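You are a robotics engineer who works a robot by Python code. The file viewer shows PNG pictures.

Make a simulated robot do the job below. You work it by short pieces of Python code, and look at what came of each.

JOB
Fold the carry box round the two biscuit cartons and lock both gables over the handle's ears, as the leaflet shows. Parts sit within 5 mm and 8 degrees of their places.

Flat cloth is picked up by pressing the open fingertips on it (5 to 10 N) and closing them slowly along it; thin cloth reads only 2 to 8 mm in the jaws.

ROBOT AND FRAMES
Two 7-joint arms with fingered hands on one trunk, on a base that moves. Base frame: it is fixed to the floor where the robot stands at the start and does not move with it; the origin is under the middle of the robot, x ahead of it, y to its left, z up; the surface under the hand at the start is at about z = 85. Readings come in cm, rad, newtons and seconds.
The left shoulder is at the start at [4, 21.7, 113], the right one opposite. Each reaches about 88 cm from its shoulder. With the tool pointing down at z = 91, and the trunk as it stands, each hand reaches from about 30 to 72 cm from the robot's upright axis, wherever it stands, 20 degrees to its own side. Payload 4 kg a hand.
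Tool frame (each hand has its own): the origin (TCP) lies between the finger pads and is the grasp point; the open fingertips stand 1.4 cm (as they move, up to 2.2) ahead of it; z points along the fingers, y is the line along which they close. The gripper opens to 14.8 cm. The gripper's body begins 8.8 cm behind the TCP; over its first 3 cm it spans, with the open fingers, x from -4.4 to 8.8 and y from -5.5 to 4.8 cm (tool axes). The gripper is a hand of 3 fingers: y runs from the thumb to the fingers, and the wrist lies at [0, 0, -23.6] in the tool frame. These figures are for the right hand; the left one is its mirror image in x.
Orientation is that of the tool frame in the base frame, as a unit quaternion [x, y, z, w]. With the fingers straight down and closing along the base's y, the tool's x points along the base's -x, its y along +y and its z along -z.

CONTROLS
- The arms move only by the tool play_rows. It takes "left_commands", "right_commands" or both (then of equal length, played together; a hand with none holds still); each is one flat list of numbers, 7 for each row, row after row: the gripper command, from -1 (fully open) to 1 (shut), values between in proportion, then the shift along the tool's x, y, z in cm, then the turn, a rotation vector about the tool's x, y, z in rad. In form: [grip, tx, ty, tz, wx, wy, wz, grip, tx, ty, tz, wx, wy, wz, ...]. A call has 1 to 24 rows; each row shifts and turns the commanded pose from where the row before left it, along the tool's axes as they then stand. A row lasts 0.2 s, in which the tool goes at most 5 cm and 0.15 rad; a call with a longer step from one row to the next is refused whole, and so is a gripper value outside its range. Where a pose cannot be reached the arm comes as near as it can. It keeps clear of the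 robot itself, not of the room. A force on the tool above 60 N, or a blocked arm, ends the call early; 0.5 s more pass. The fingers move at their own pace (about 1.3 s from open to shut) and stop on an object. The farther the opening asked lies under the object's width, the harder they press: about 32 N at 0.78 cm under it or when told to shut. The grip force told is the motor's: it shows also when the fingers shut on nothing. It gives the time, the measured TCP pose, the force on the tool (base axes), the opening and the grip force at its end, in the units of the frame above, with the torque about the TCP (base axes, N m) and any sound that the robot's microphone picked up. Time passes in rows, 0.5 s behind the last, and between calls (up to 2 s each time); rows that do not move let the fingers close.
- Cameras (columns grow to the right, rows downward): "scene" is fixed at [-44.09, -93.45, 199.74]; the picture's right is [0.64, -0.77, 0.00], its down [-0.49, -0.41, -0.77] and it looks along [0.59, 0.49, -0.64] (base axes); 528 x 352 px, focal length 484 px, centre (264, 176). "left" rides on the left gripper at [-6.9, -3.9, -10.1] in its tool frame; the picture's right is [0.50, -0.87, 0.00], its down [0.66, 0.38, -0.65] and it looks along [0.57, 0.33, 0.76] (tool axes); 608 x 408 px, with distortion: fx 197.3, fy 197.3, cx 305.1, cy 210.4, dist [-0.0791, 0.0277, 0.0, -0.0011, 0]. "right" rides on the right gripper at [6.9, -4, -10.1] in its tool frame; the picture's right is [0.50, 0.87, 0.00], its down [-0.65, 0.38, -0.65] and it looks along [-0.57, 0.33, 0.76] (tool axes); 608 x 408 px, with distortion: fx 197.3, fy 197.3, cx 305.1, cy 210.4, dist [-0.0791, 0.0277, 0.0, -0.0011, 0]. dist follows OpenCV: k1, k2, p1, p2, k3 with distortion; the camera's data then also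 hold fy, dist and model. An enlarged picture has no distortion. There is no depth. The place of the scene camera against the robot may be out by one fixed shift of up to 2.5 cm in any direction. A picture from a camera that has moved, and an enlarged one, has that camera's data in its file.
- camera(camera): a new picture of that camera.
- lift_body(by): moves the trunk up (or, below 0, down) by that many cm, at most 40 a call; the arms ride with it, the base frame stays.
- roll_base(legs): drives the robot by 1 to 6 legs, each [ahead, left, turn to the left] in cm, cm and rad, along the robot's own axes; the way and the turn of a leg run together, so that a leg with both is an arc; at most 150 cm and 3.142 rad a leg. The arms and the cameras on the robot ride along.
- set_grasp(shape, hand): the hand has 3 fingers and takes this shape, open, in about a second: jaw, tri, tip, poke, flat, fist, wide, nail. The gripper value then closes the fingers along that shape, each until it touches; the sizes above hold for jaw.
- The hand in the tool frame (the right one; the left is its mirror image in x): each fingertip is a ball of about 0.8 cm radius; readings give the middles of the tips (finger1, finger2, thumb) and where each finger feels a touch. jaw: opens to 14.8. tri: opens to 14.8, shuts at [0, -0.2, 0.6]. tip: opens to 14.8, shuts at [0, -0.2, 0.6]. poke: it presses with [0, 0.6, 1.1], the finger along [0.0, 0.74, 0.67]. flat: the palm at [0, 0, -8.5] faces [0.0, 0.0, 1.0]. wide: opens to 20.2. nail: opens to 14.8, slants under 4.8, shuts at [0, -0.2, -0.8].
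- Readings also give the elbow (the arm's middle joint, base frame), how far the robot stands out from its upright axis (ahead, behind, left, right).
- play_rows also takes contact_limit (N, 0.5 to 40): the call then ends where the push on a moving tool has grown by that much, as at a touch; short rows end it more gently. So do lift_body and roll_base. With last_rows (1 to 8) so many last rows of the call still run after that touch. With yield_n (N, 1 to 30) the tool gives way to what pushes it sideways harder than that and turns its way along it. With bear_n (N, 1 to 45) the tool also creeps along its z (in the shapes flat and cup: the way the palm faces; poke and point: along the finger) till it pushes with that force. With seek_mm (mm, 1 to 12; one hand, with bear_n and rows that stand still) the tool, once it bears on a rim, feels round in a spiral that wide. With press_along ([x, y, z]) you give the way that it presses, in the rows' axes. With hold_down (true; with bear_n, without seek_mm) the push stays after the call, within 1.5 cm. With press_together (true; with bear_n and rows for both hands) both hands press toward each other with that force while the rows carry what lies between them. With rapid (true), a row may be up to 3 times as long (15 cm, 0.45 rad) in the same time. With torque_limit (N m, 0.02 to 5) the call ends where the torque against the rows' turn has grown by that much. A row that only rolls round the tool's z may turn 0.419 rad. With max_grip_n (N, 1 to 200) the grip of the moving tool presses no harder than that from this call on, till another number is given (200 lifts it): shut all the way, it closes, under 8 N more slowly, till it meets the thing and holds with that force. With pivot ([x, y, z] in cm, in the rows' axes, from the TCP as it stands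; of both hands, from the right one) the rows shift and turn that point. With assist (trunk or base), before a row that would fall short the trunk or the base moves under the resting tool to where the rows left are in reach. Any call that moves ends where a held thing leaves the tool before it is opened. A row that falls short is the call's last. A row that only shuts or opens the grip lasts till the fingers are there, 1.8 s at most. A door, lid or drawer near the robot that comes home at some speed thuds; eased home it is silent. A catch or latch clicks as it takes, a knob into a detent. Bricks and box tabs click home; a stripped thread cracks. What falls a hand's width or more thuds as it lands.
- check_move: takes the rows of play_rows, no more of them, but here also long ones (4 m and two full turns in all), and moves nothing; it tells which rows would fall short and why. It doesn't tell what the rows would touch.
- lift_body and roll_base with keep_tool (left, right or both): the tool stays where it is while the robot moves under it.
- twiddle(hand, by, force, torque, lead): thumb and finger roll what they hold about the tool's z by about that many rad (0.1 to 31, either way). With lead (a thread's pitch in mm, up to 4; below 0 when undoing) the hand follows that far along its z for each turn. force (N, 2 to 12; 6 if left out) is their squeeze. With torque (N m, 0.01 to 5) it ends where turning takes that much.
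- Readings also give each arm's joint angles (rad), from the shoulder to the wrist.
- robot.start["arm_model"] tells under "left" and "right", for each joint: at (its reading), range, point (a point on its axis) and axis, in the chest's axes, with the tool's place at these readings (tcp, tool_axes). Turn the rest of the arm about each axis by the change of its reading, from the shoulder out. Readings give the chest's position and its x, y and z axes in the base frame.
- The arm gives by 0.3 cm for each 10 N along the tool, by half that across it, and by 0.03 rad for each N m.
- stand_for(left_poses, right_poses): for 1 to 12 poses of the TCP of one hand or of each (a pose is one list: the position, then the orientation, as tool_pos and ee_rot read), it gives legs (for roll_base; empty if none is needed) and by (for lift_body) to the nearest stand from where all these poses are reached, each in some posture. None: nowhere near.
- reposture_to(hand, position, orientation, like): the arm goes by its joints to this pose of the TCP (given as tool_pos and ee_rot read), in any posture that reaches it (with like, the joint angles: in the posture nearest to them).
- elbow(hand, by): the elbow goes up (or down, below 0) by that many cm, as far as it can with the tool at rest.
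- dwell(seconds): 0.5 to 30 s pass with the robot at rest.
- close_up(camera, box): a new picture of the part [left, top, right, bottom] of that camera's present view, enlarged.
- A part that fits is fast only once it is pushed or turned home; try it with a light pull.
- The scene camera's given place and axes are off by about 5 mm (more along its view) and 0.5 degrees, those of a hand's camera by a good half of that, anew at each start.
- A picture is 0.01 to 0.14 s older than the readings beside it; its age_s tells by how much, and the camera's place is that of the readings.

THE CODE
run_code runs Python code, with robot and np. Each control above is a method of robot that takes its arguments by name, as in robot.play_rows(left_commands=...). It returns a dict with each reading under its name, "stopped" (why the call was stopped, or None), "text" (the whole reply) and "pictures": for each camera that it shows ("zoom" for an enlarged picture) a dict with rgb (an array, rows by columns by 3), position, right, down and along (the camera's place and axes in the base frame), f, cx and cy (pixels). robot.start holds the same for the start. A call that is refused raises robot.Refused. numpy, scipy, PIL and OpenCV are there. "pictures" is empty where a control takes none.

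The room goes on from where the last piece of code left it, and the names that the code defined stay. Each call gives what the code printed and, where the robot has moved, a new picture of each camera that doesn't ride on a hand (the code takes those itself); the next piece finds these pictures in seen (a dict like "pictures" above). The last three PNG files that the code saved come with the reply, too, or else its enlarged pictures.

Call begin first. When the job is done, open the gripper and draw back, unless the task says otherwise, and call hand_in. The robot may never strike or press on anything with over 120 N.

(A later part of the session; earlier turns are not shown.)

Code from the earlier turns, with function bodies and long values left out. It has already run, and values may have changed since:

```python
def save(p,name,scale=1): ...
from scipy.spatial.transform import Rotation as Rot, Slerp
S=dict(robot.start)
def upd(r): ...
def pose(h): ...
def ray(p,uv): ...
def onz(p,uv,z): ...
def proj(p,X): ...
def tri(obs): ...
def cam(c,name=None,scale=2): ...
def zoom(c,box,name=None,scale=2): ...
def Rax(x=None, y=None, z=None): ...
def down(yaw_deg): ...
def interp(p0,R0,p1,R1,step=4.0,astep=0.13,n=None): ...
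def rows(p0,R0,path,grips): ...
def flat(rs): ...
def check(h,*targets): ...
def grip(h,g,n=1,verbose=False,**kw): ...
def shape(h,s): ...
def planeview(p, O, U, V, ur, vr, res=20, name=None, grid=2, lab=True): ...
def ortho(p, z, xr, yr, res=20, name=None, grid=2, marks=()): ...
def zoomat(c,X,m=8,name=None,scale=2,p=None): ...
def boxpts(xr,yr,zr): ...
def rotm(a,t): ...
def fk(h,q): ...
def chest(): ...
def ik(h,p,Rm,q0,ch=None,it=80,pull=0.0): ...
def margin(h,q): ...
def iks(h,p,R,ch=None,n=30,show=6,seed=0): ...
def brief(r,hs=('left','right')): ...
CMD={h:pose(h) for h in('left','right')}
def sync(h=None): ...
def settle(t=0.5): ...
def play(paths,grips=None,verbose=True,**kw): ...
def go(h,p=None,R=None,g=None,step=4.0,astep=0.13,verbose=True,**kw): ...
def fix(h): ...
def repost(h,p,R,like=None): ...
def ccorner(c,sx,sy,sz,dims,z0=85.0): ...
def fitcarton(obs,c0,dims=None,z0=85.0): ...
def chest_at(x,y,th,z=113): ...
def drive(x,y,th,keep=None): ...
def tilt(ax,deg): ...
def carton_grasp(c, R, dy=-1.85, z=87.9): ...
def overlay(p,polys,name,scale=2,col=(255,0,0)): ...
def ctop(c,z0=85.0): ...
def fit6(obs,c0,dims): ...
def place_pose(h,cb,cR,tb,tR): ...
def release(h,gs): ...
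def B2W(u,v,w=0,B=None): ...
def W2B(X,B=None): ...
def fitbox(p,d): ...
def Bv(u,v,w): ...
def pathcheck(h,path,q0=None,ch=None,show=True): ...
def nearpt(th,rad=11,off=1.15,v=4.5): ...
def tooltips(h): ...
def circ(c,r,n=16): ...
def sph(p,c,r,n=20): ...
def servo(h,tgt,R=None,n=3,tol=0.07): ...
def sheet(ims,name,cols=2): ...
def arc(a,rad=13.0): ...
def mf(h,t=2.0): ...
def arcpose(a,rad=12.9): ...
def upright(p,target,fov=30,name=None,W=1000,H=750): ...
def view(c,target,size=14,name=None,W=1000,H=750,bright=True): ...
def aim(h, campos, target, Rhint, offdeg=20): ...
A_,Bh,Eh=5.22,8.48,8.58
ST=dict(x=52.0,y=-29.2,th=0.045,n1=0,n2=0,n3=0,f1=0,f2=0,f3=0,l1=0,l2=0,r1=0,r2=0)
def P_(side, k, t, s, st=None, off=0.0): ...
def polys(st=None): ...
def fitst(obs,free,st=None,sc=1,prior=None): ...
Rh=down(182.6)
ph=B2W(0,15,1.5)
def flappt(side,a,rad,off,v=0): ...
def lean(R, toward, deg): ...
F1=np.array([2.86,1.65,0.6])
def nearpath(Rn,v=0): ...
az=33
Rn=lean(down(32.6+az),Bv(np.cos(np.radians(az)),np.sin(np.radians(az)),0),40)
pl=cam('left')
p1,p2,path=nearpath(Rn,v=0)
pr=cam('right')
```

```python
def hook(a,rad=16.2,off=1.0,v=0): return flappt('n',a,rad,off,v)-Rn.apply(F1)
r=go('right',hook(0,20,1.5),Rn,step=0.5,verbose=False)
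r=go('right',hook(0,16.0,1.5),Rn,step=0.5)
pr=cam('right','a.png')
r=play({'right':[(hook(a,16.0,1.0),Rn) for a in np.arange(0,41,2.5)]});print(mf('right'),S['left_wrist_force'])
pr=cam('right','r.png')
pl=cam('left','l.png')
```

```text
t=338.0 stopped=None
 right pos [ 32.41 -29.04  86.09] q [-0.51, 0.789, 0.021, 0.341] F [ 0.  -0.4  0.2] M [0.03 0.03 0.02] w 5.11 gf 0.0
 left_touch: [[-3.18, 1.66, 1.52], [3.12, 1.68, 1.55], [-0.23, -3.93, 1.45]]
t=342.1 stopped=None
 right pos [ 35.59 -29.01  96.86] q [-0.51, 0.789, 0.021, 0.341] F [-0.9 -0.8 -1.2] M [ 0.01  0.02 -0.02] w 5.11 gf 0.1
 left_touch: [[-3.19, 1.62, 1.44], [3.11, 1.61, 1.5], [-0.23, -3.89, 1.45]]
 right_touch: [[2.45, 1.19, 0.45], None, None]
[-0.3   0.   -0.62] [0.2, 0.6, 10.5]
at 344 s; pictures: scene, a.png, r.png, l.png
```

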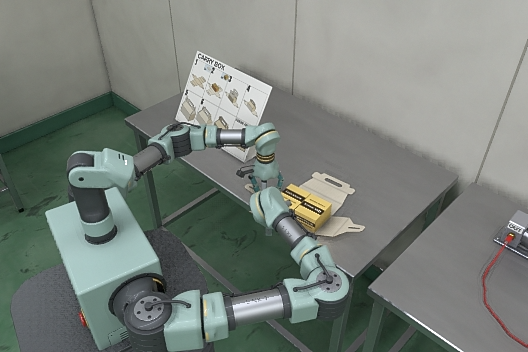

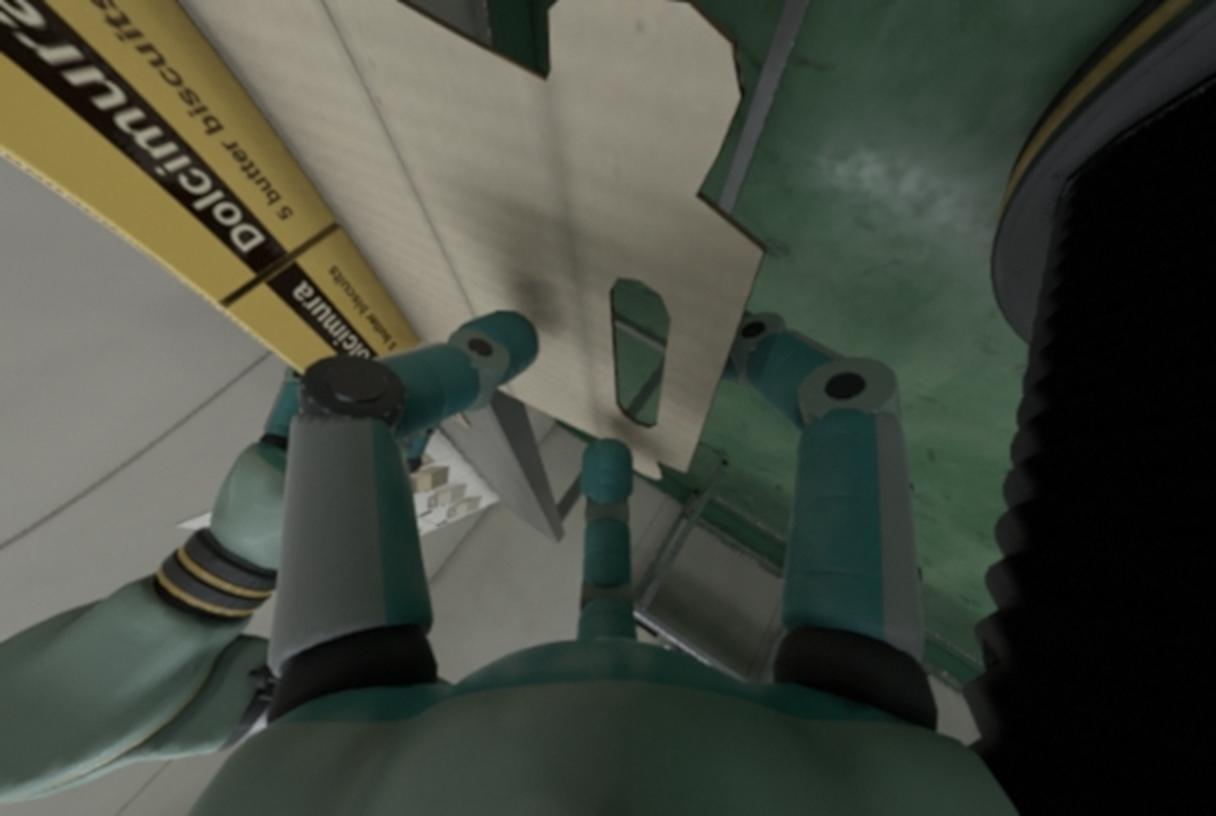

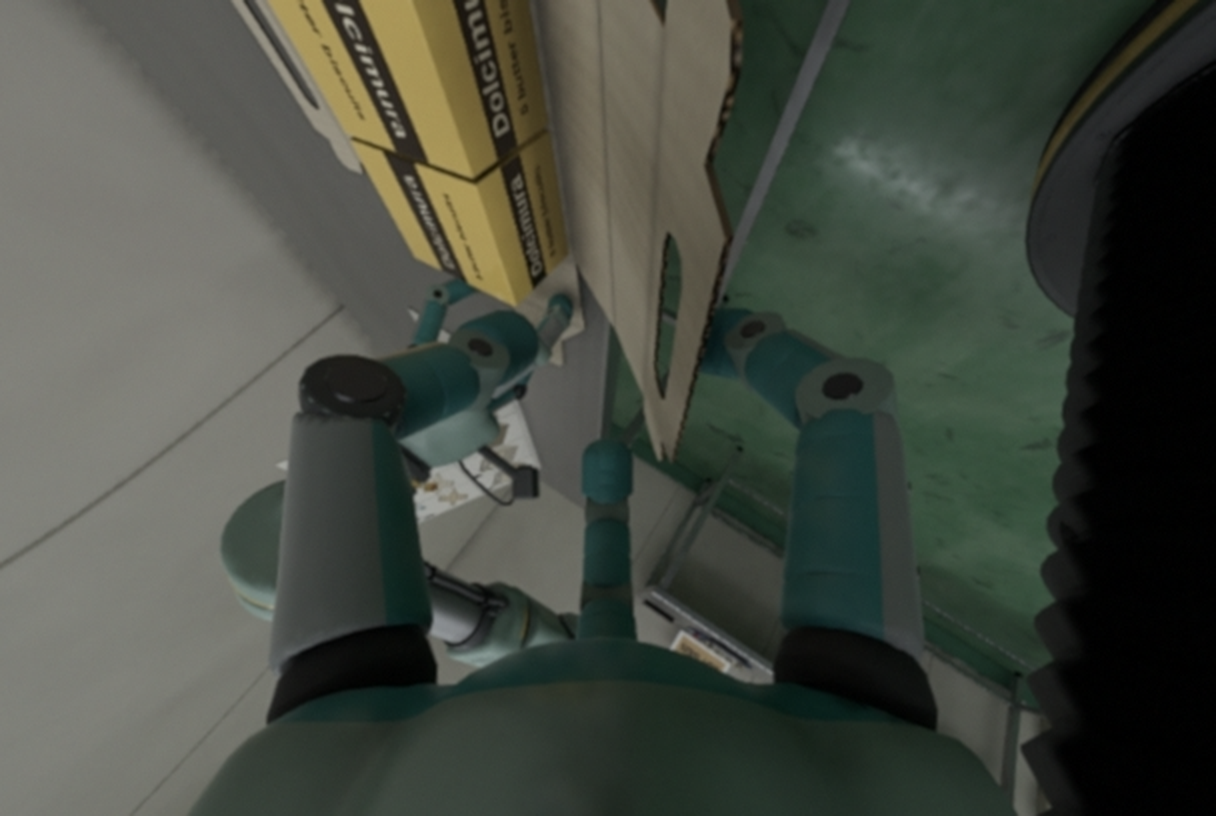

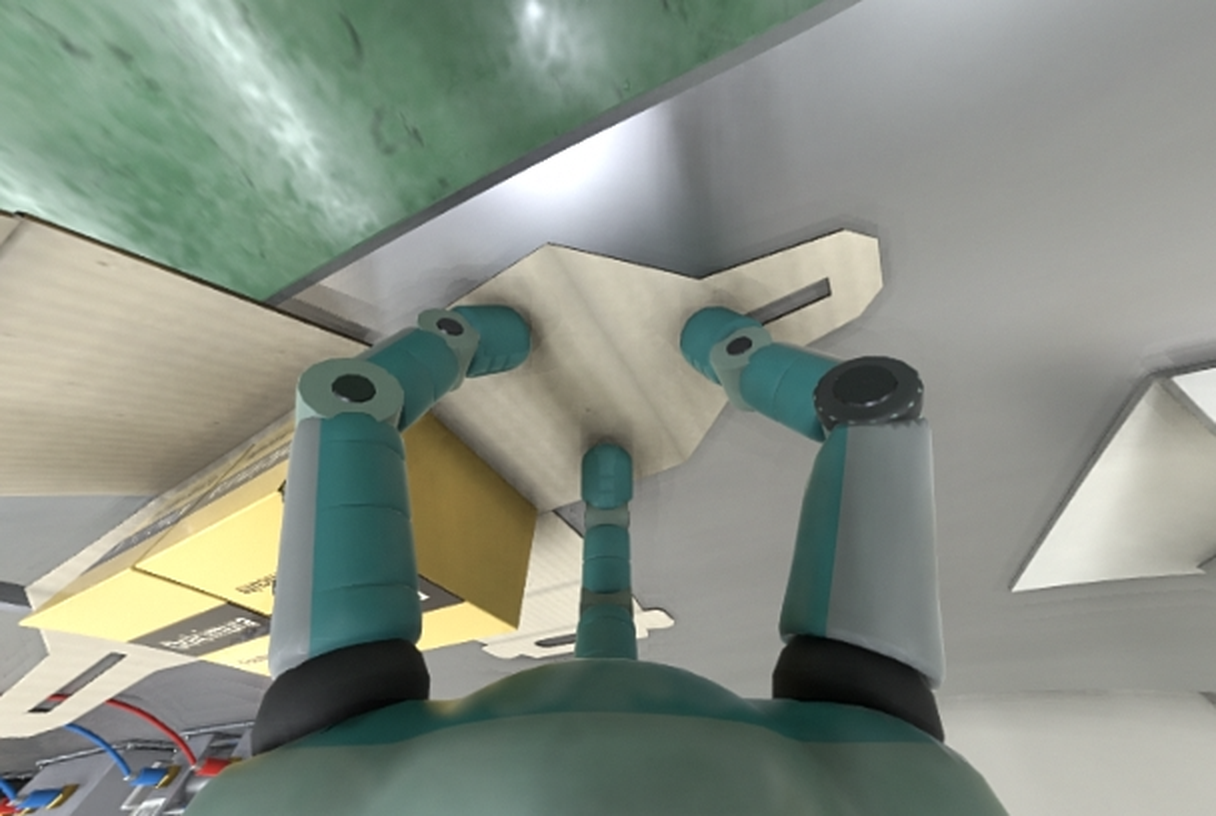

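```python
r=play({'right':[(hook(a,15.9,1.0,-(a-40)/50),Rn) for a in np.arange(42,89,2)]},contact_limit=3);print(mf('right'),S['left_wrist_force'])
pr=cam('right');pl=cam('left')
st=dict(ST,n1=83,n2=8,n3=2)
overlay(pr,polys(st)[:4],'r.png');overlay(pl,polys(st)[:4],'l.png')
```

```text
t=349.9 stopped=None
 right pos [ 47.08 -29.48 103.44] q [-0.51, 0.789, 0.022, 0.341] F [-1.  -0.1 -0.2] M [-0.01 -0.01  0.01] w 5.15 gf 0.0
 left_touch: [[-3.08, 1.66, 1.5], [3.12, 1.62, 1.48], [-0.11, -3.93, 1.52]]
 right_touch: [[2.71, 1.14, 0.94], None, None]
[-0.64  0.29  0.08] [-1.2, 1.0, 11.0]
at 352 s; pictures: scene, r.png, l.png
```

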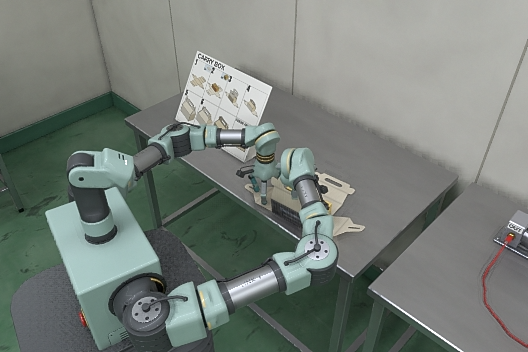

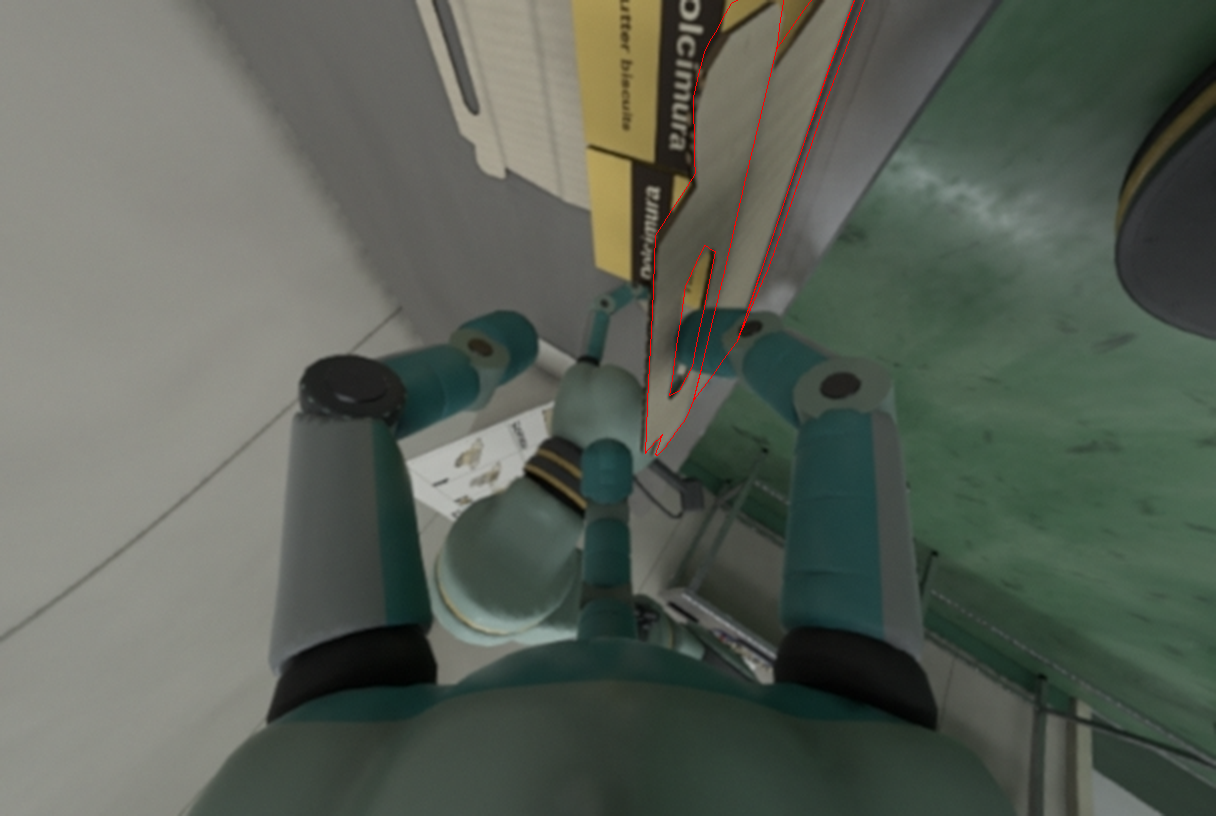

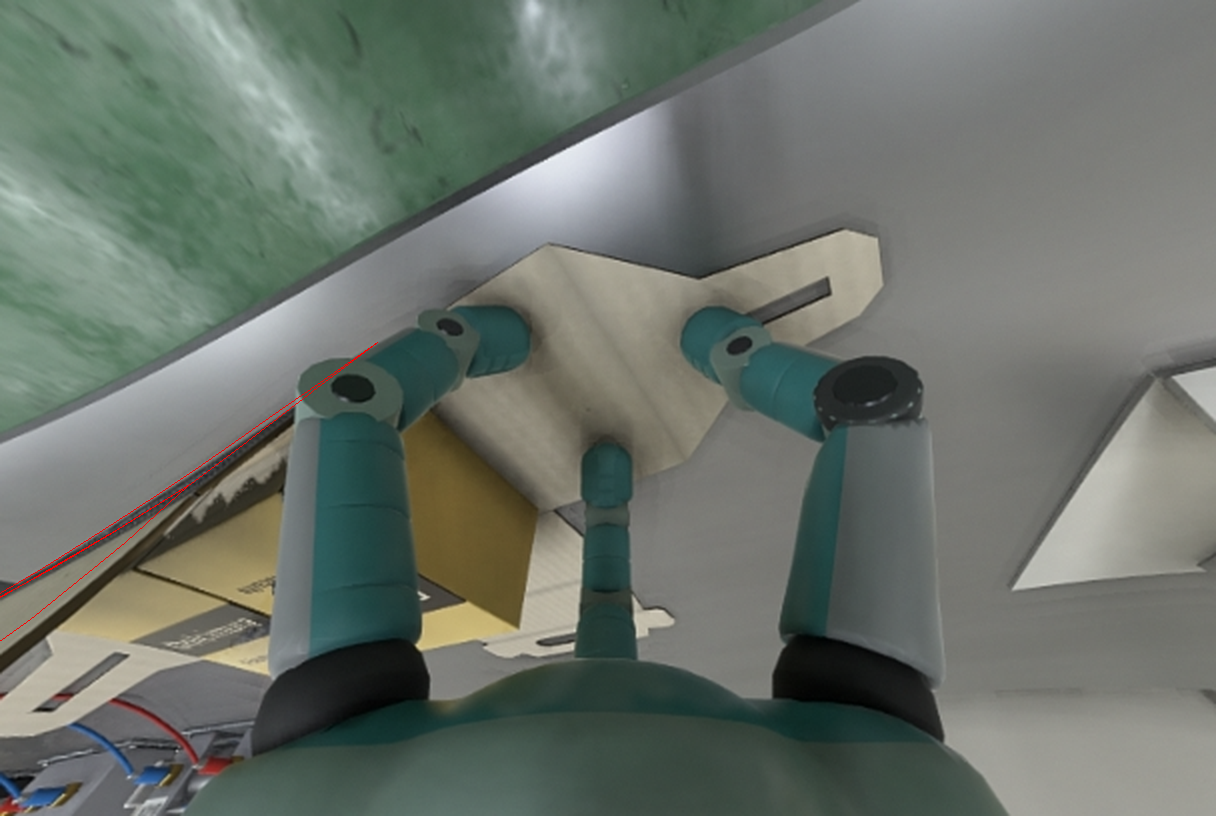

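```python
r=play({'right':[(hook(a,15.9,1.0,-1),Rn) for a in np.arange(89,97,1)]},contact_limit=3);print(mf('right',3))
pr=cam('right');pl=cam('left')
st=dict(ST,n1=91,n2=8,n3=2)
overlay(pr,polys(st)[:4],'a.png');overlay(pl,polys(st)[:4],'l.png')
r=play({'right':[(hook(a,15.9,1.0,-1),Rn) for a in np.arange(94,61,-2)]});print(mf('right'))
st=dict(ST,n1=70,n2=1,n3=0)
pr=cam('right');overlay(pr,polys(st)[:4],'r.png')
```

```text
t=354.2 stopped=None
 right pos [ 49.37 -29.27 103.47] q [-0.51, 0.79, 0.022, 0.34] F [-0.9 -0.2 -0.7] M [ 0.01 -0.01 -0.01] w 5.14 gf 0.0
 left_touch: [[-3.1, 1.58, 1.45], [3.26, 1.54, 1.54], [-0.11, -3.98, 1.47]]
 right_touch: [[2.77, 1.14, 1.04], None, None]
[-0.39 -0.07 -0.03]
t=361.3 stopped=None
 right pos [ 40.27 -29.69 101.2 ] q [-0.51, 0.79, 0.021, 0.34] F [-0.2  0.2  0.4] M [-0.01  0.06 -0.02] w 5.10 gf 0.0
 left_touch: [[-3.24, 1.67, 1.55], [3.14, 1.61, 1.48], None]
[-0.04  0.07  0.07]
at 363 s; pictures: scene, a.png, l.png, r.png
```

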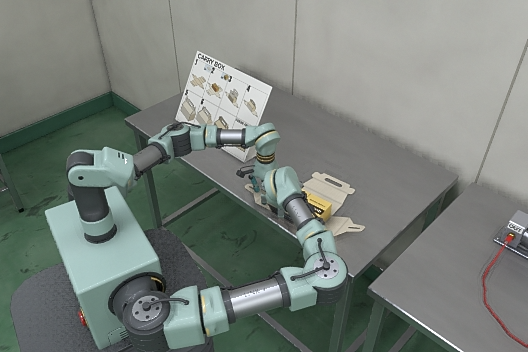

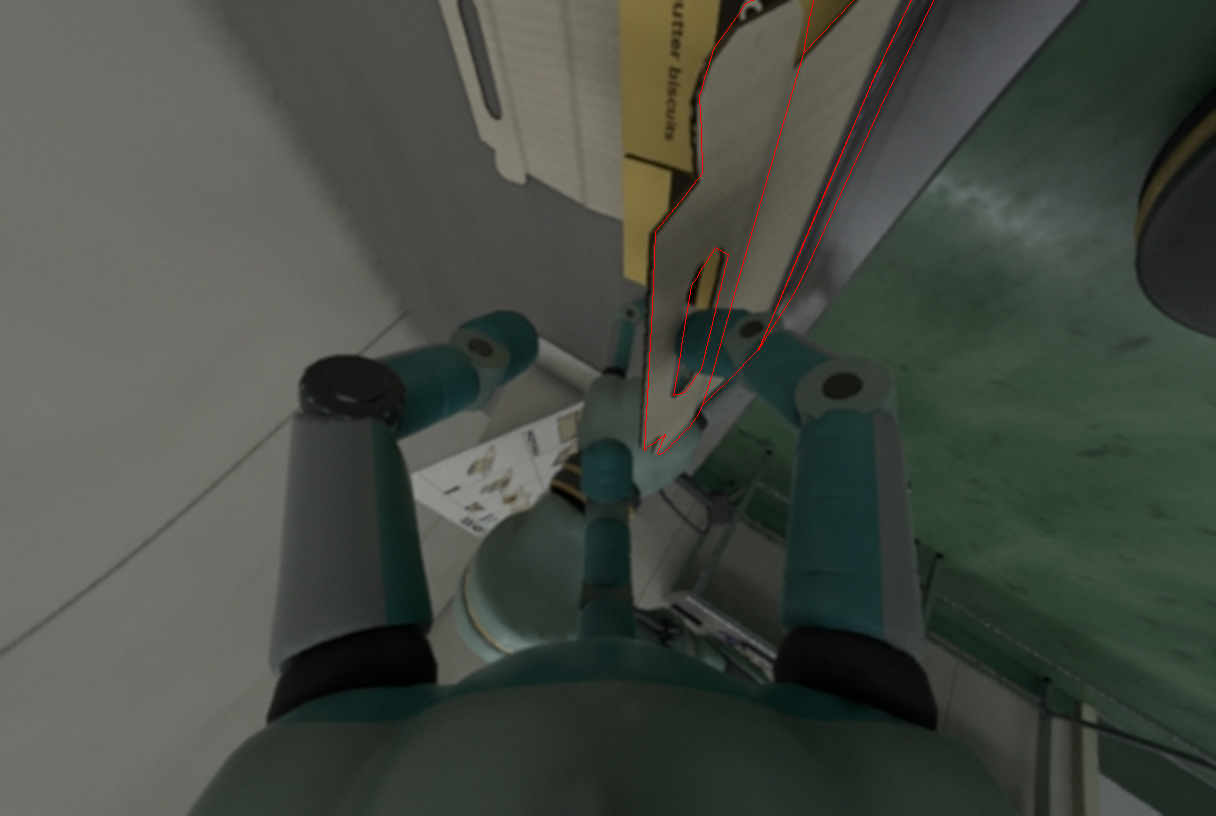

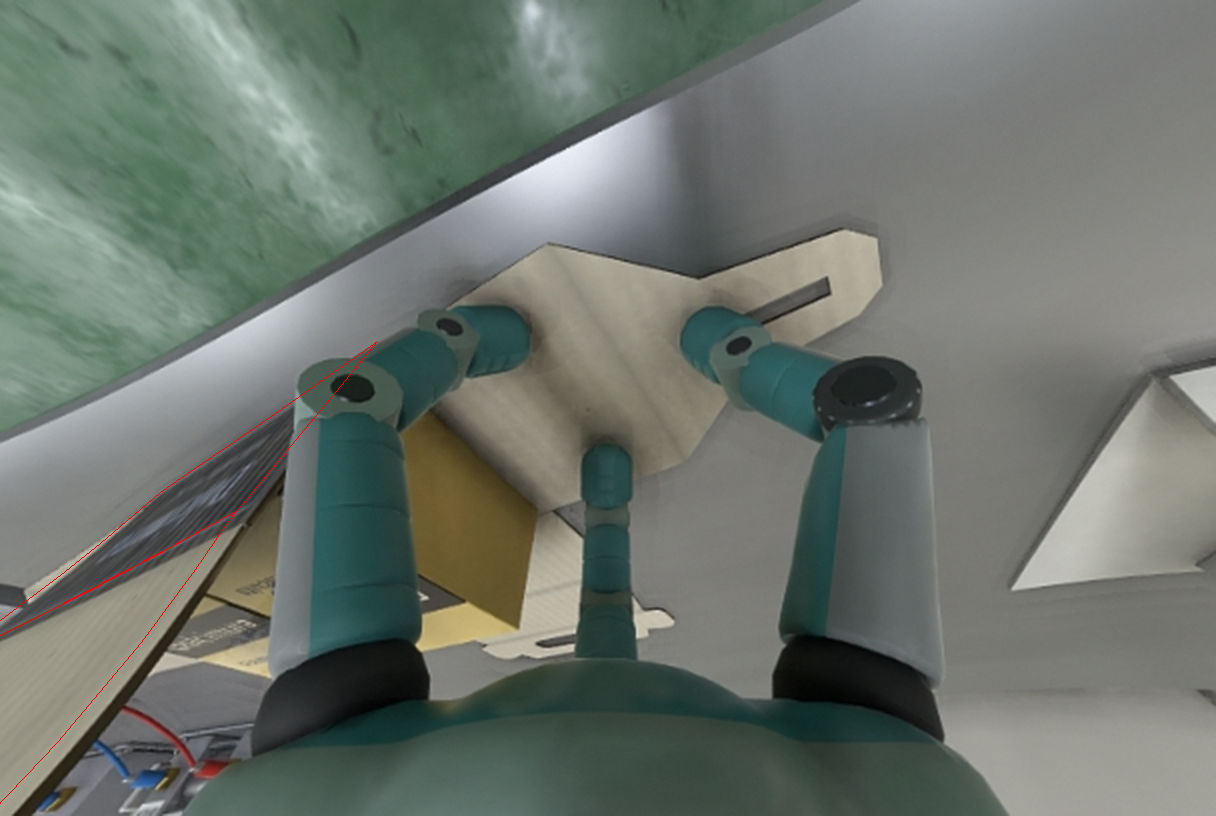

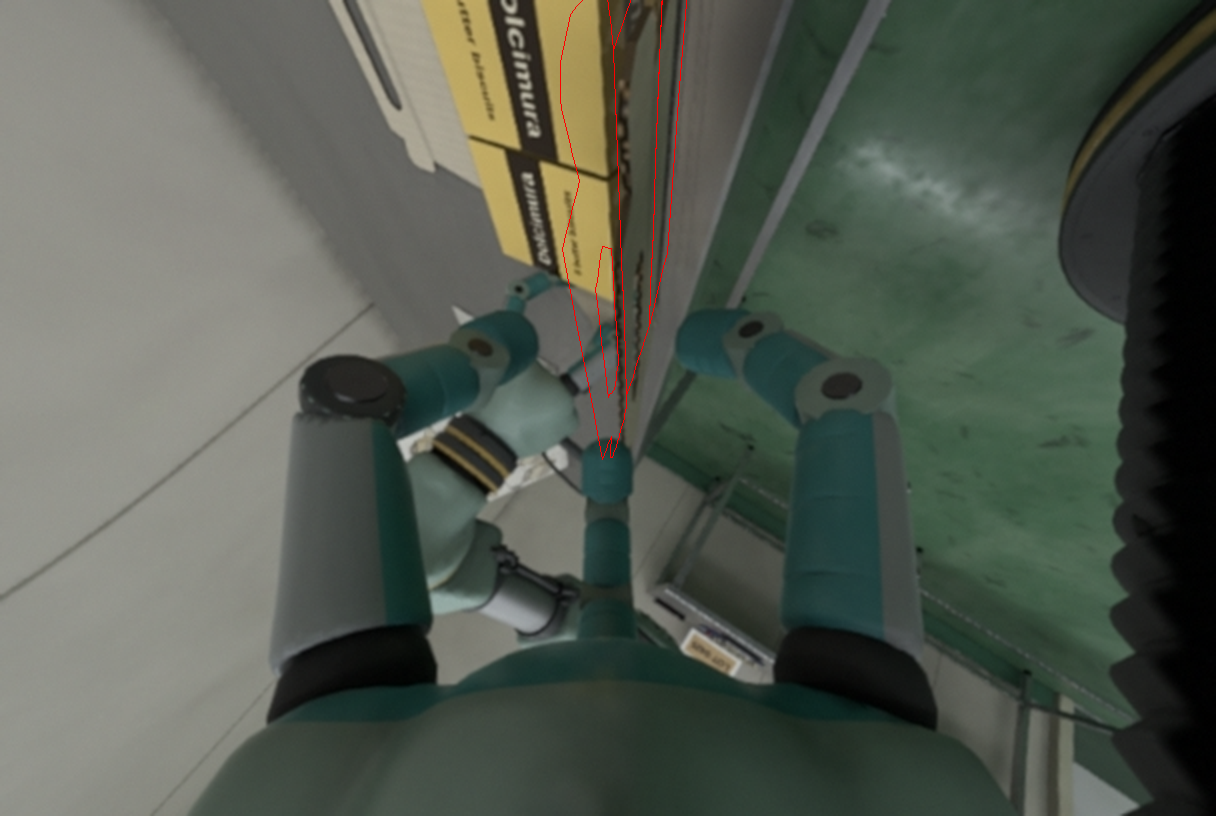

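```python
r=go('right',CMD['right'][0]+Bv(-2.5,0,6),step=1)
r=go('right',[36,-42,110],down(32.6))
sync('left');r=go('left',CMD['left'][0]+[0,0,3],step=1)
r=go('left',[48,-12,106],down(180));settle()
ql=view('left',B2W(-3,0,6),17,'a.png')
qs=view('scene',B2W(2,2,6),26,'b.png')
```

```text
t=365.2 stopped=None
 right pos [ 37.78 -29.96 107.15] q [-0.51, 0.79, 0.021, 0.34] F [ 0.6 -0.6  1.3] M [-0.01 -0.02 -0.01] w 5.10 gf 0.1
 left_touch: [[-3.18, 1.65, 1.55], [3.18, 1.6, 1.44], [-0.17, -3.9, 1.53]]
t=367.3 stopped=None
 right pos [ 36.55 -41.76 110.01] q [-0.284, 0.959, 0.001, 0.0] F [-0.5  0.8 -0.3] M [0.   0.01 0.03] w 5.10 gf 0.1
 left_touch: [[-3.2, 1.61, 1.43], [3.13, 1.58, 1.52], [-0.2, -3.89, 1.53]]
t=368.4 stopped=None
 left pos [ 51.04 -14.74  89.17] q [1.0, 0.022, -0.002, 0.001] F [ 0.   0.  -0.2] M [ 0.01 -0.03 -0.05] w 5.60 gf 0.0
t=370.0 stopped=None
 left pos [ 48.05 -12.2  105.52] q [1.0, 0.002, -0.004, -0.003] F [ 0.9 -0.1 -0.2] M [0.   0.02 0.02] w 5.60 gf 0.1
at 370 s; pictures: scene, a.png, b.png
```

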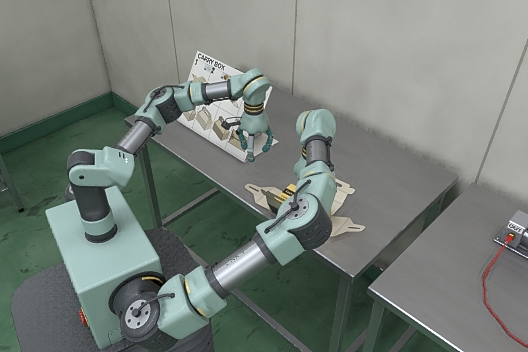

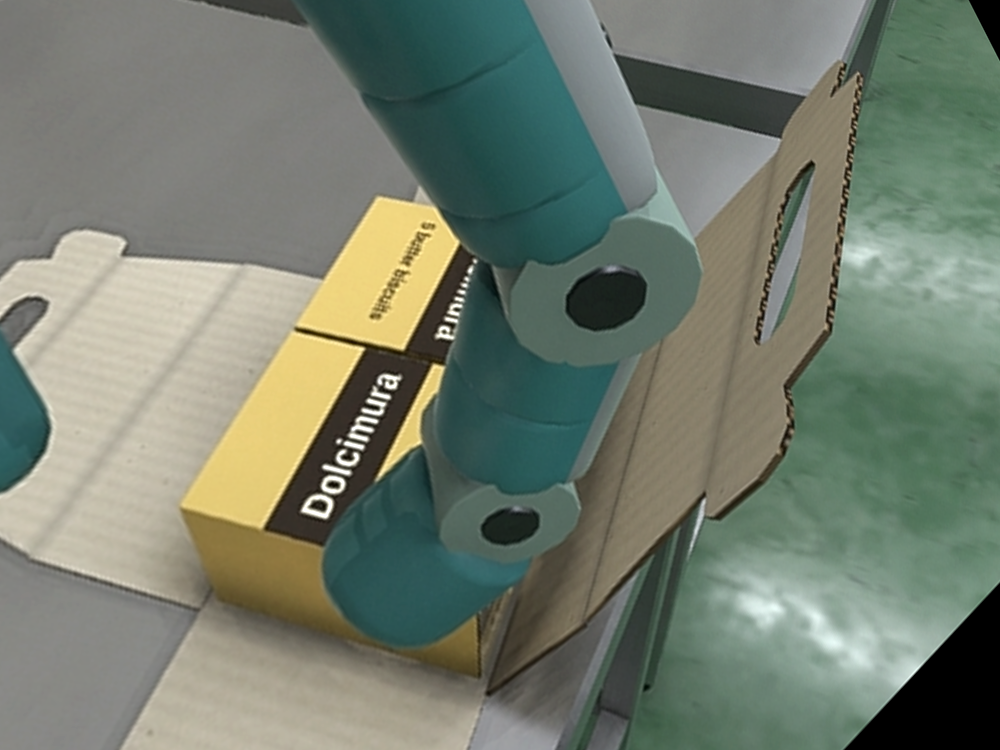

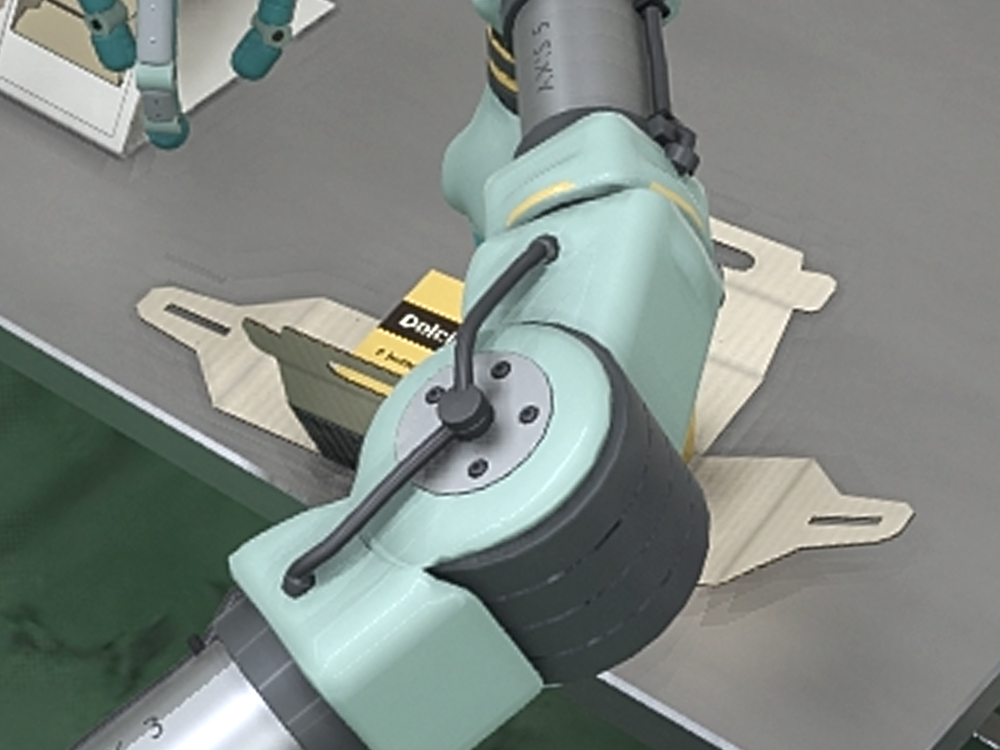

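```python
ST.update(n1=65)
ST=fitst([(ql,('n',1,8.48,0),(488,693)),(ql,('n',1,8.48,7),(583,625)),(ql,('n',2,7.2,6),(705,493)),(ql,('n',3,5.45,4.53),(829,333)),(ql,('n',3,-5.45,4.53),(860,74)),(ql,('f',1,8.48,0),(199,608)),(ql,('f',1,8.48,7),(32,558)),(ql,('f',1,-8.48,7),(244,264)),(ql,('f',2,-7.2,6),(122,256))],['x','y','th','n1','n2','n3'])
r=go('left',[30,-10,110],down(165))
r=go('right',[25,-50,110],down(5))
r=drive(8,-26,0.15)
```

```text
{'x': 51.81, 'y': -29.57, 'th': np.float64(1.78), 'n1': 65.59, 'n2': 1.89, 'n3': 0.82} rms 2.97
t=372.9 stopped=None
 left pos [ 30.05 -10.36 109.92] q [0.992, -0.128, -0.005, -0.003] F [-0.3  0.3 -0.5] M [-0.02  0.02 -0.01] w 5.60 gf 0.0
t=375.1 stopped=None
 right pos [ 25.6  -50.09 109.78] q [-0.048, 0.999, 0.002, 0.001] F [-0.4  0.2  0. ] M [-0.04 -0.01  0.02] w 5.10 gf 0.0
t=378.7 stopped=None
 left pos [ 43.35   1.49 109.64] q [0.994, 0.108, -0.005, -0.002] F [ 0.1  0.5 -0.2] M [-0.01  0.03 -0.03] w 5.60 gf 0.1
 right pos [ 57.52 -35.6  109.91] q [-0.281, 0.96, 0.002, -0.001] F [-0.6  0.  -0.4] M [0.03 0.   0.  ] w 5.10 gf 0.1
[7.76, -26.15, 0.15] [53.3, 27.6, 53.1, 46.9]
at 379 s; pictures: scene
```

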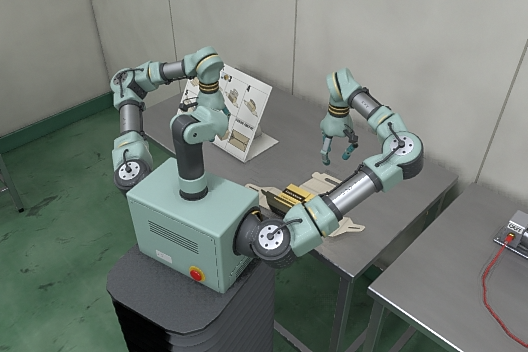

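```python
ST.update(x=51.8,y=-29.55,th=np.radians(2.5));BOX=np.array([ST['x'],ST['y'],ST['th']])
ph=B2W(0.3,15,1.5)
r=go('left',ph+[0,0,14],Rh,verbose=False)
r=go('left',ph+[0,0,1],Rh,step=2)
r=go('left',ph+[0,0,-1],Rh,step=0.2,contact_limit=2)
r=play({'left':[CMD['left']]*6},bear_n=10,hold_down=True)
r=shape('right','nail');r=grip('right',0.6,verbose=True)
Rf=down(32.6);pf=B2W(22.5,0,1.2)
check('right',(pf+[0,0,8],Rf),(pf,Rf),(pf-[0,0,1.5],Rf))
r=go('right',pf+[0,0,8],Rf);r=go('right',pf,Rf,step=2);servo('right',pf,Rf)
print(S['right_joint angles'])
zF=zoom('right',[190,100,420,280]);overlay(zF,polys()[4:8],'a.png')
```

```text
t=383.8 stopped=None
 left pos [ 51.29 -14.29  87.75] q [1.0, 0.023, -0.002, 0.001] F [-0.2 -0.2  1.7] M [ 0.01 -0.03  0.  ] w 5.60 gf 0.1
t=385.8 stopped=stopped in row 7 (left hand): the force on the tool changed by as much as was asked; the commanded pose now lies on the row's line, as far along as the tool got
 left pos [ 51.36 -14.44  86.71] q [1.0, 0.023, -0.001, 0.002] F [ 0.1 -0.3  1.2] M [-0.03 -0.05  0.02] w 5.64 gf 0.0
 left_touch: [None, [3.09, 1.8, 1.51], None]
  ! stopped in row 7 (left hand): the force on the tool changed by as much as was asked; the commanded pose now lies on the row's line, as far along as the tool got
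t=387.6 stopped=None
 left pos [ 51.37 -14.43  86.7 ] q [1.0, 0.024, -0.001, 0.003] F [-1.5  0.6 10.9] M [0.05 0.05 0.01] w 5.33 gf 0.0
 left_touch: [[-3.12, 1.8, 1.59], [3.1, 1.64, 1.54], [-0.01, -3.78, 1.48]]
t=392.8 stopped=None
 right pos [ 57.5  -35.68 109.91] q [-0.281, 0.96, 0.002, -0.001] F [ 0.3 -0.1  0.4] M [ 0.01 -0.03  0.01] w 2.96 gf 0.0
 left_touch: [[-3.1, 1.69, 1.48], [3.08, 1.68, 1.46], None]
[[2.0, 1.16, -0.83], [-1.95, 1.17, -0.79], [-0.03, -2.27, -0.8]]
every row is in reach
right fingertips at the last pose, as now bent (base frame): [[72.1, -28.7, 85.6], [75.4, -26.5, 85.6], [75.6, -30.5, 85.6]]
t=394.7 stopped=None
 right pos [ 74.64 -28.63  94.54] q [-0.281, 0.96, 0.0, 0.0] F [-0.6  0.3 -0.9] M [-0.03  0.    0.  ] w 2.96 gf 0.1
 left_touch: [[-3.12, 1.51, 1.52], [3.08, 1.65, 1.5], None]
t=397.0 stopped=None
 right pos [ 74.41 -28.7   86.36] q [-0.281, 0.96, 0.0, 0.0] F [0.  0.3 0.5] M [-0.02 -0.03 -0.01] w 2.96 gf 0.0
 left_touch: [[-3.12, 1.78, 1.47], [3.06, 1.7, 1.5], None]
servo right err [ 0.05  0.02 -0.06] 2
[1.587, 0.201, -1.772, 0.833, -1.953, 1.719, 1.248]
at 401 s; pictures: scene, a.png
```

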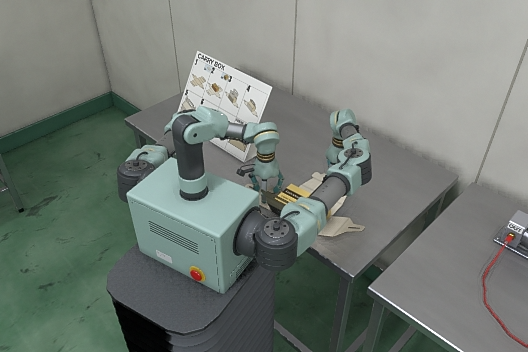

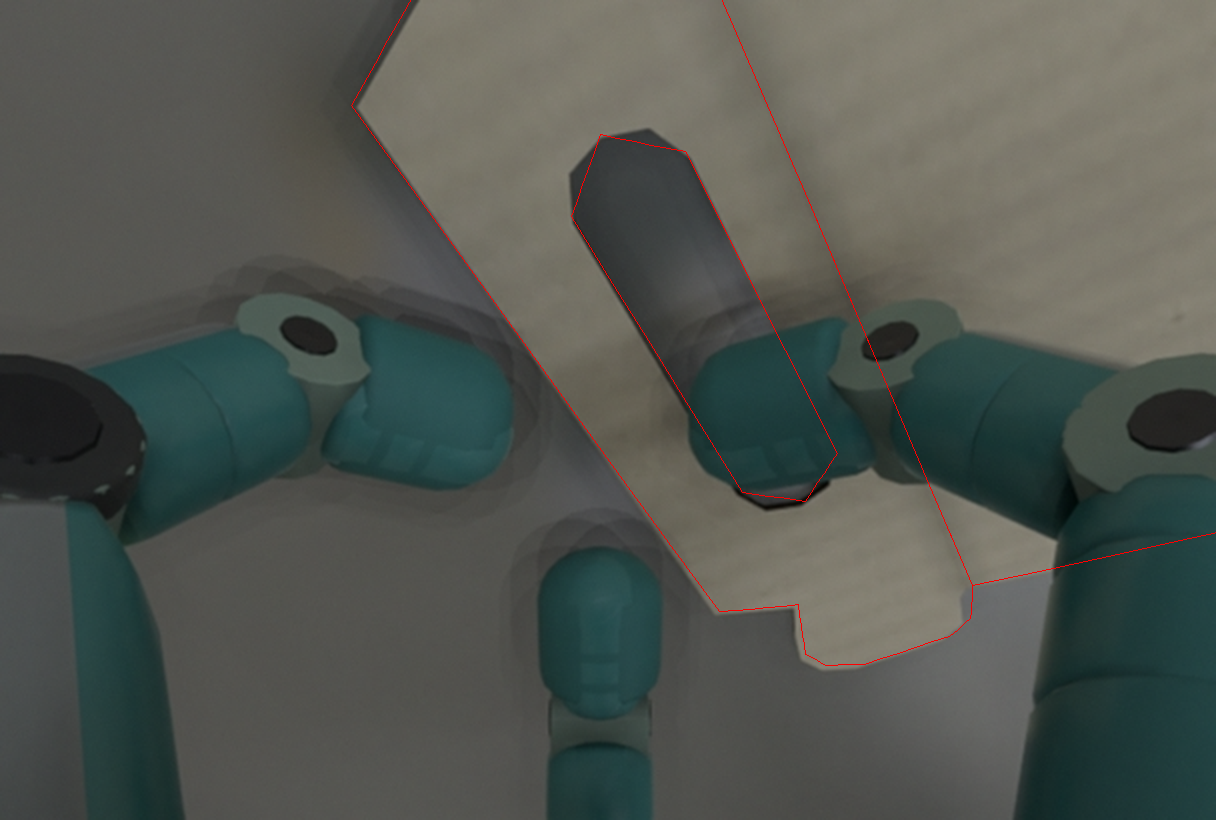

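```python
def touches(h):
    p0,R0=pose(h)
    return [None if t is None else W2B(p0+R0.apply(t)) for t in S.get(h+'_touch',[])]
_upd=upd
def upd(r):
    for h in('left','right'): S.pop(h+'_touch',None)
    return _upd(r)
servo('right',B2W(22.5,0,0.45),Rf)
r=go('right',CMD['right'][0]+[0,0,-1.0],step=0.1,contact_limit=2)
r=play({'right':[CMD['right']]*6},bear_n=5);print(touches('right'),[W2B(t) for t in tooltips('right')])
zF=zoom('right',[190,100,420,280]);overlay(zF,polys()[4:8],'a.png')
```

```text
servo right err [ 0.04 -0.15  0.06] 2
t=407.8 stopped=stopped in row 9 (right hand): the force on the tool changed by as much as was asked; the commanded pose now lies on the row's line, as far along as the tool got
 right pos [ 74.39 -28.62  84.97] q [-0.28, 0.96, 0.0, -0.001] F [-0.9 -0.8  1.8] M [-0.02 -0.01  0.  ] w 2.97 gf 0.0
 left_touch: [[-3.04, 1.55, 1.38], [2.94, 1.59, 1.53], None]
 right_touch: [[1.69, 0.99, 0.03], [-1.71, 1.01, 0.06], [0.0, -2.33, -0.04]]
  ! stopped in row 9 (right hand): the force on the tool changed by as much as was asked; the commanded pose now lies on the row's line, as far along as the tool got
t=409.7 stopped=None
 right pos [ 74.36 -28.6   84.96] q [-0.28, 0.96, 0.0, 0.0] F [-0.2 -1.   6. ] M [-0.04  0.02 -0.01] w 3.01 gf 0.1
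 left_touch: [[-3.06, 1.71, 1.42], [2.94, 1.69, 1.55], [0.05, -3.92, 1.6]]
 right_touch: [[1.64, 0.97, -0.01], None, [0.02, -2.22, 0.02]]
[array([20.67, -0.02, -0.18]), None, array([23.67, -1.97, -0.21])] [array([20.27, -0.03,  0.64]), array([23.85,  1.87,  0.66]), array([23.74, -1.99,  0.61])]
at 410 s; pictures: scene, a.png
```

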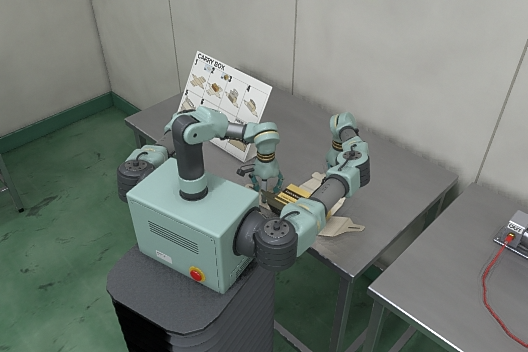

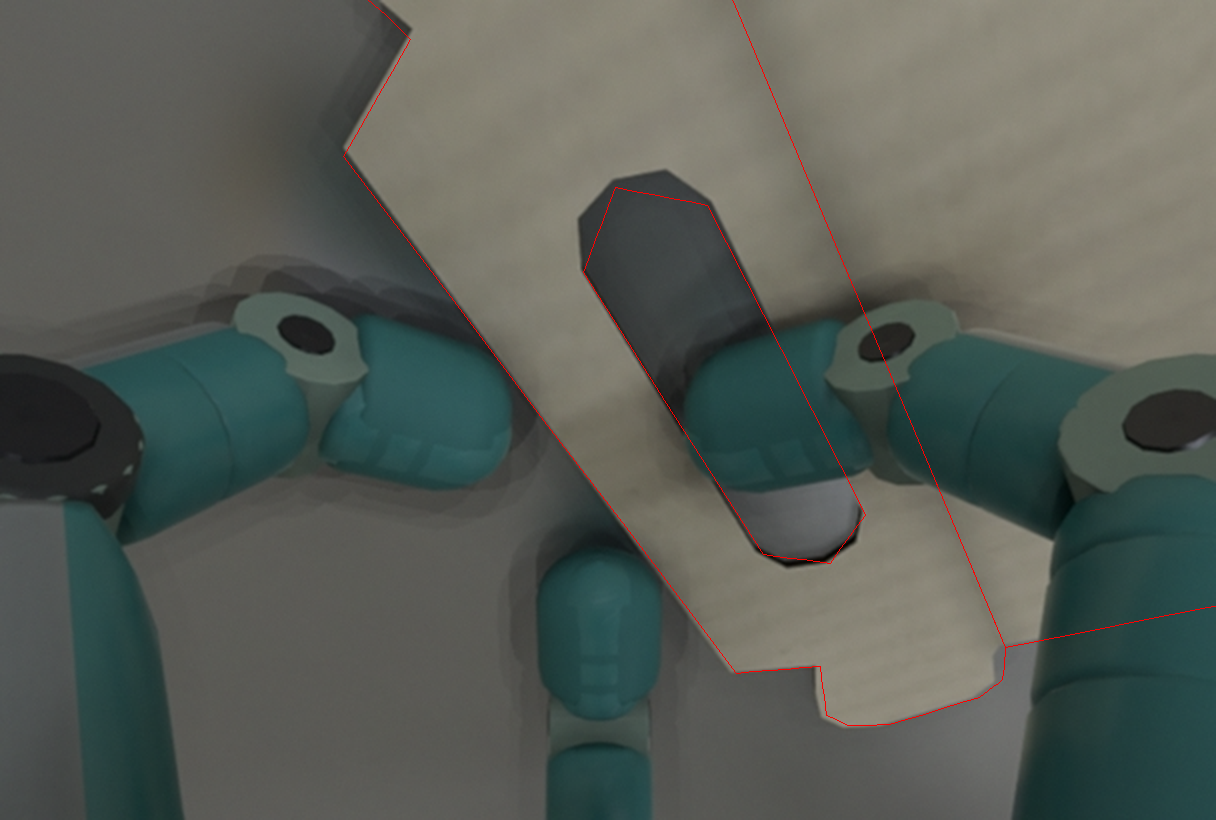

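```python
r=play({'right':[CMD['right']]*5},{'right':0.68},bear_n=4,max_grip_n=8);print(touches('right'),r['right_fingertips'])
r=play({'right':[CMD['right']]*5},{'right':0.85},bear_n=4,max_grip_n=8);print(touches('right'),r['right_fingertips'])
zF=zoom('right',[190,100,420,280]);overlay(zF,polys()[4:8],'a.png')
```

```text
t=411.6 stopped=None
 right pos [ 74.36 -28.47  84.81] q [-0.28, 0.96, 0.001, 0.001] F [ 0.  -0.2  5.1] M [-0.06  0.03  0.  ] w 2.29 gf 0.7
 left_touch: [[-3.14, 1.69, 1.5], [3.04, 1.67, 1.58], None]
 right_touch: [[1.37, 0.61, -0.16], [-1.18, 0.96, -0.31], [0.11, -1.76, -0.2]]
[array([21.09, -0.06, -0.18]), array([23.13,  1.52, -0.03]), array([23.37, -1.48, -0.14])] [[1.53, 0.9, -0.9], [-1.57, 0.89, -0.95], [0.02, -1.8, -0.86]]
t=413.5 stopped=None
 right pos [ 74.4  -28.52  84.84] q [-0.281, 0.96, 0.0, 0.001] F [1.9 0.6 4.4] M [0.01 0.01 0.  ] w 2.01 gf 7.7
 left_touch: [[-3.13, 1.85, 1.59], [3.24, 1.72, 1.55], None]
 right_touch: [[1.34, 0.57, -0.15], [-0.77, 0.7, -0.3], [0.43, -1.23, -0.22]]
[array([21.18, -0.14, -0.16]), array([22.94,  1.04, -0.01]), array([22.87, -1.24, -0.09])] [[1.53, 0.9, -0.9], [-1.4, 0.66, -0.99], [0.0, -1.7, -0.96]]
at 414 s; pictures: scene, a.png
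```

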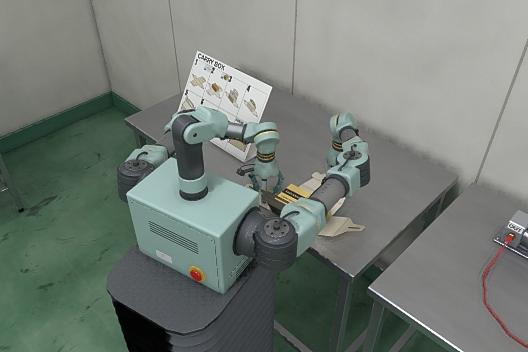

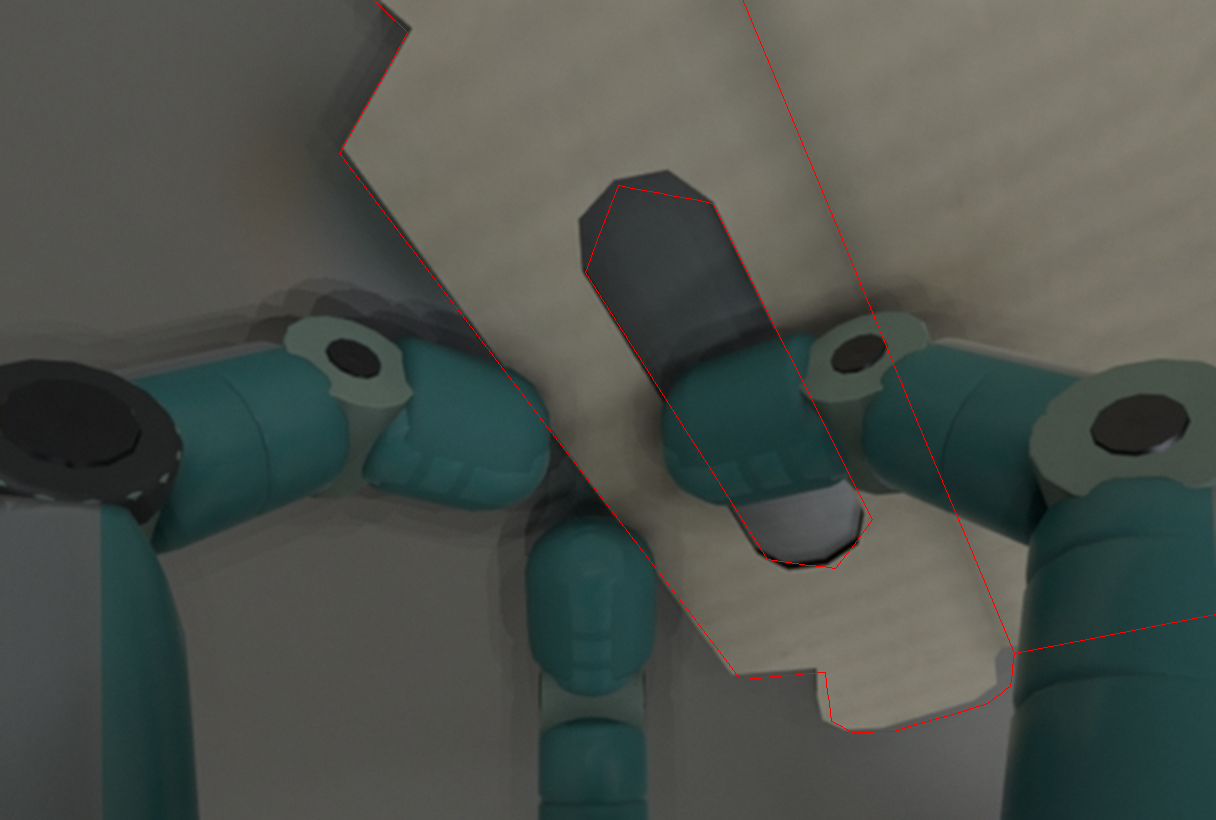

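```python
pf0,Rf0=CMD['right'];hg=B2W(A_,0,-0.05)
def swing(a,k=1.0):
    D=Rot.from_rotvec(Bv(0,-1,0)*np.radians(a));return hg+D.apply(pf0-hg),Rot.from_rotvec(Bv(0,-1,0)*np.radians(a*k))*Rf0
pathcheck('right',[swing(a) for a in range(0,56,5)],show=3);
r=play({'right':[swing(a) for a in np.arange(1,15.1,1)]});print(mf('right'))
zF=zoom('right',[190,100,420,280]);overlay(zF,polys(dict(ST,f1=15))[4:8],'a.png')
```

```text
0 True [ 1.57  0.17 -1.81  0.77 -1.9   1.67  1.23] m 0.57 elb [ 51.97 -44.72 112.66]
3 True [ 1.69  0.35 -1.85  1.28 -2.05  1.47  1.69] m 0.72 elb [ 51.65 -51.16 116.94]
6 True [ 1.78  0.44 -1.88  1.66 -2.35  1.45  2.06] m 0.52 elb [ 50.67 -54.68 119.86]
9 True [ 1.84  0.48 -1.93  1.97 -2.72  1.59  2.33] m 0.14 elb [ 49.95 -56.17 121.63]
11 False [ 2.04  0.38 -2.2   2.15 -2.86  1.58  2.7 ] m 0.00 elb [ 48.6  -53.19 127.8 ]
t=417.1 stopped=None
 right pos [ 73.64 -28.62  89.03] q [-0.277, 0.952, -0.031, 0.127] F [ 3.  -0.2  0.3] M [ 0.07 -0.03 -0.06] w 2.03 gf 8.0
 left_touch: [[-3.12, 1.67, 1.51], [3.15, 1.7, 1.51], [0.02, -3.98, 1.45]]
 right_touch: [[1.44, 0.32, -0.12], [-0.71, 0.85, -0.17], [0.51, -1.21, -0.19]]
[ 1.74 -0.53 -0.11]
at 419 s; pictures: scene, a.png
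```

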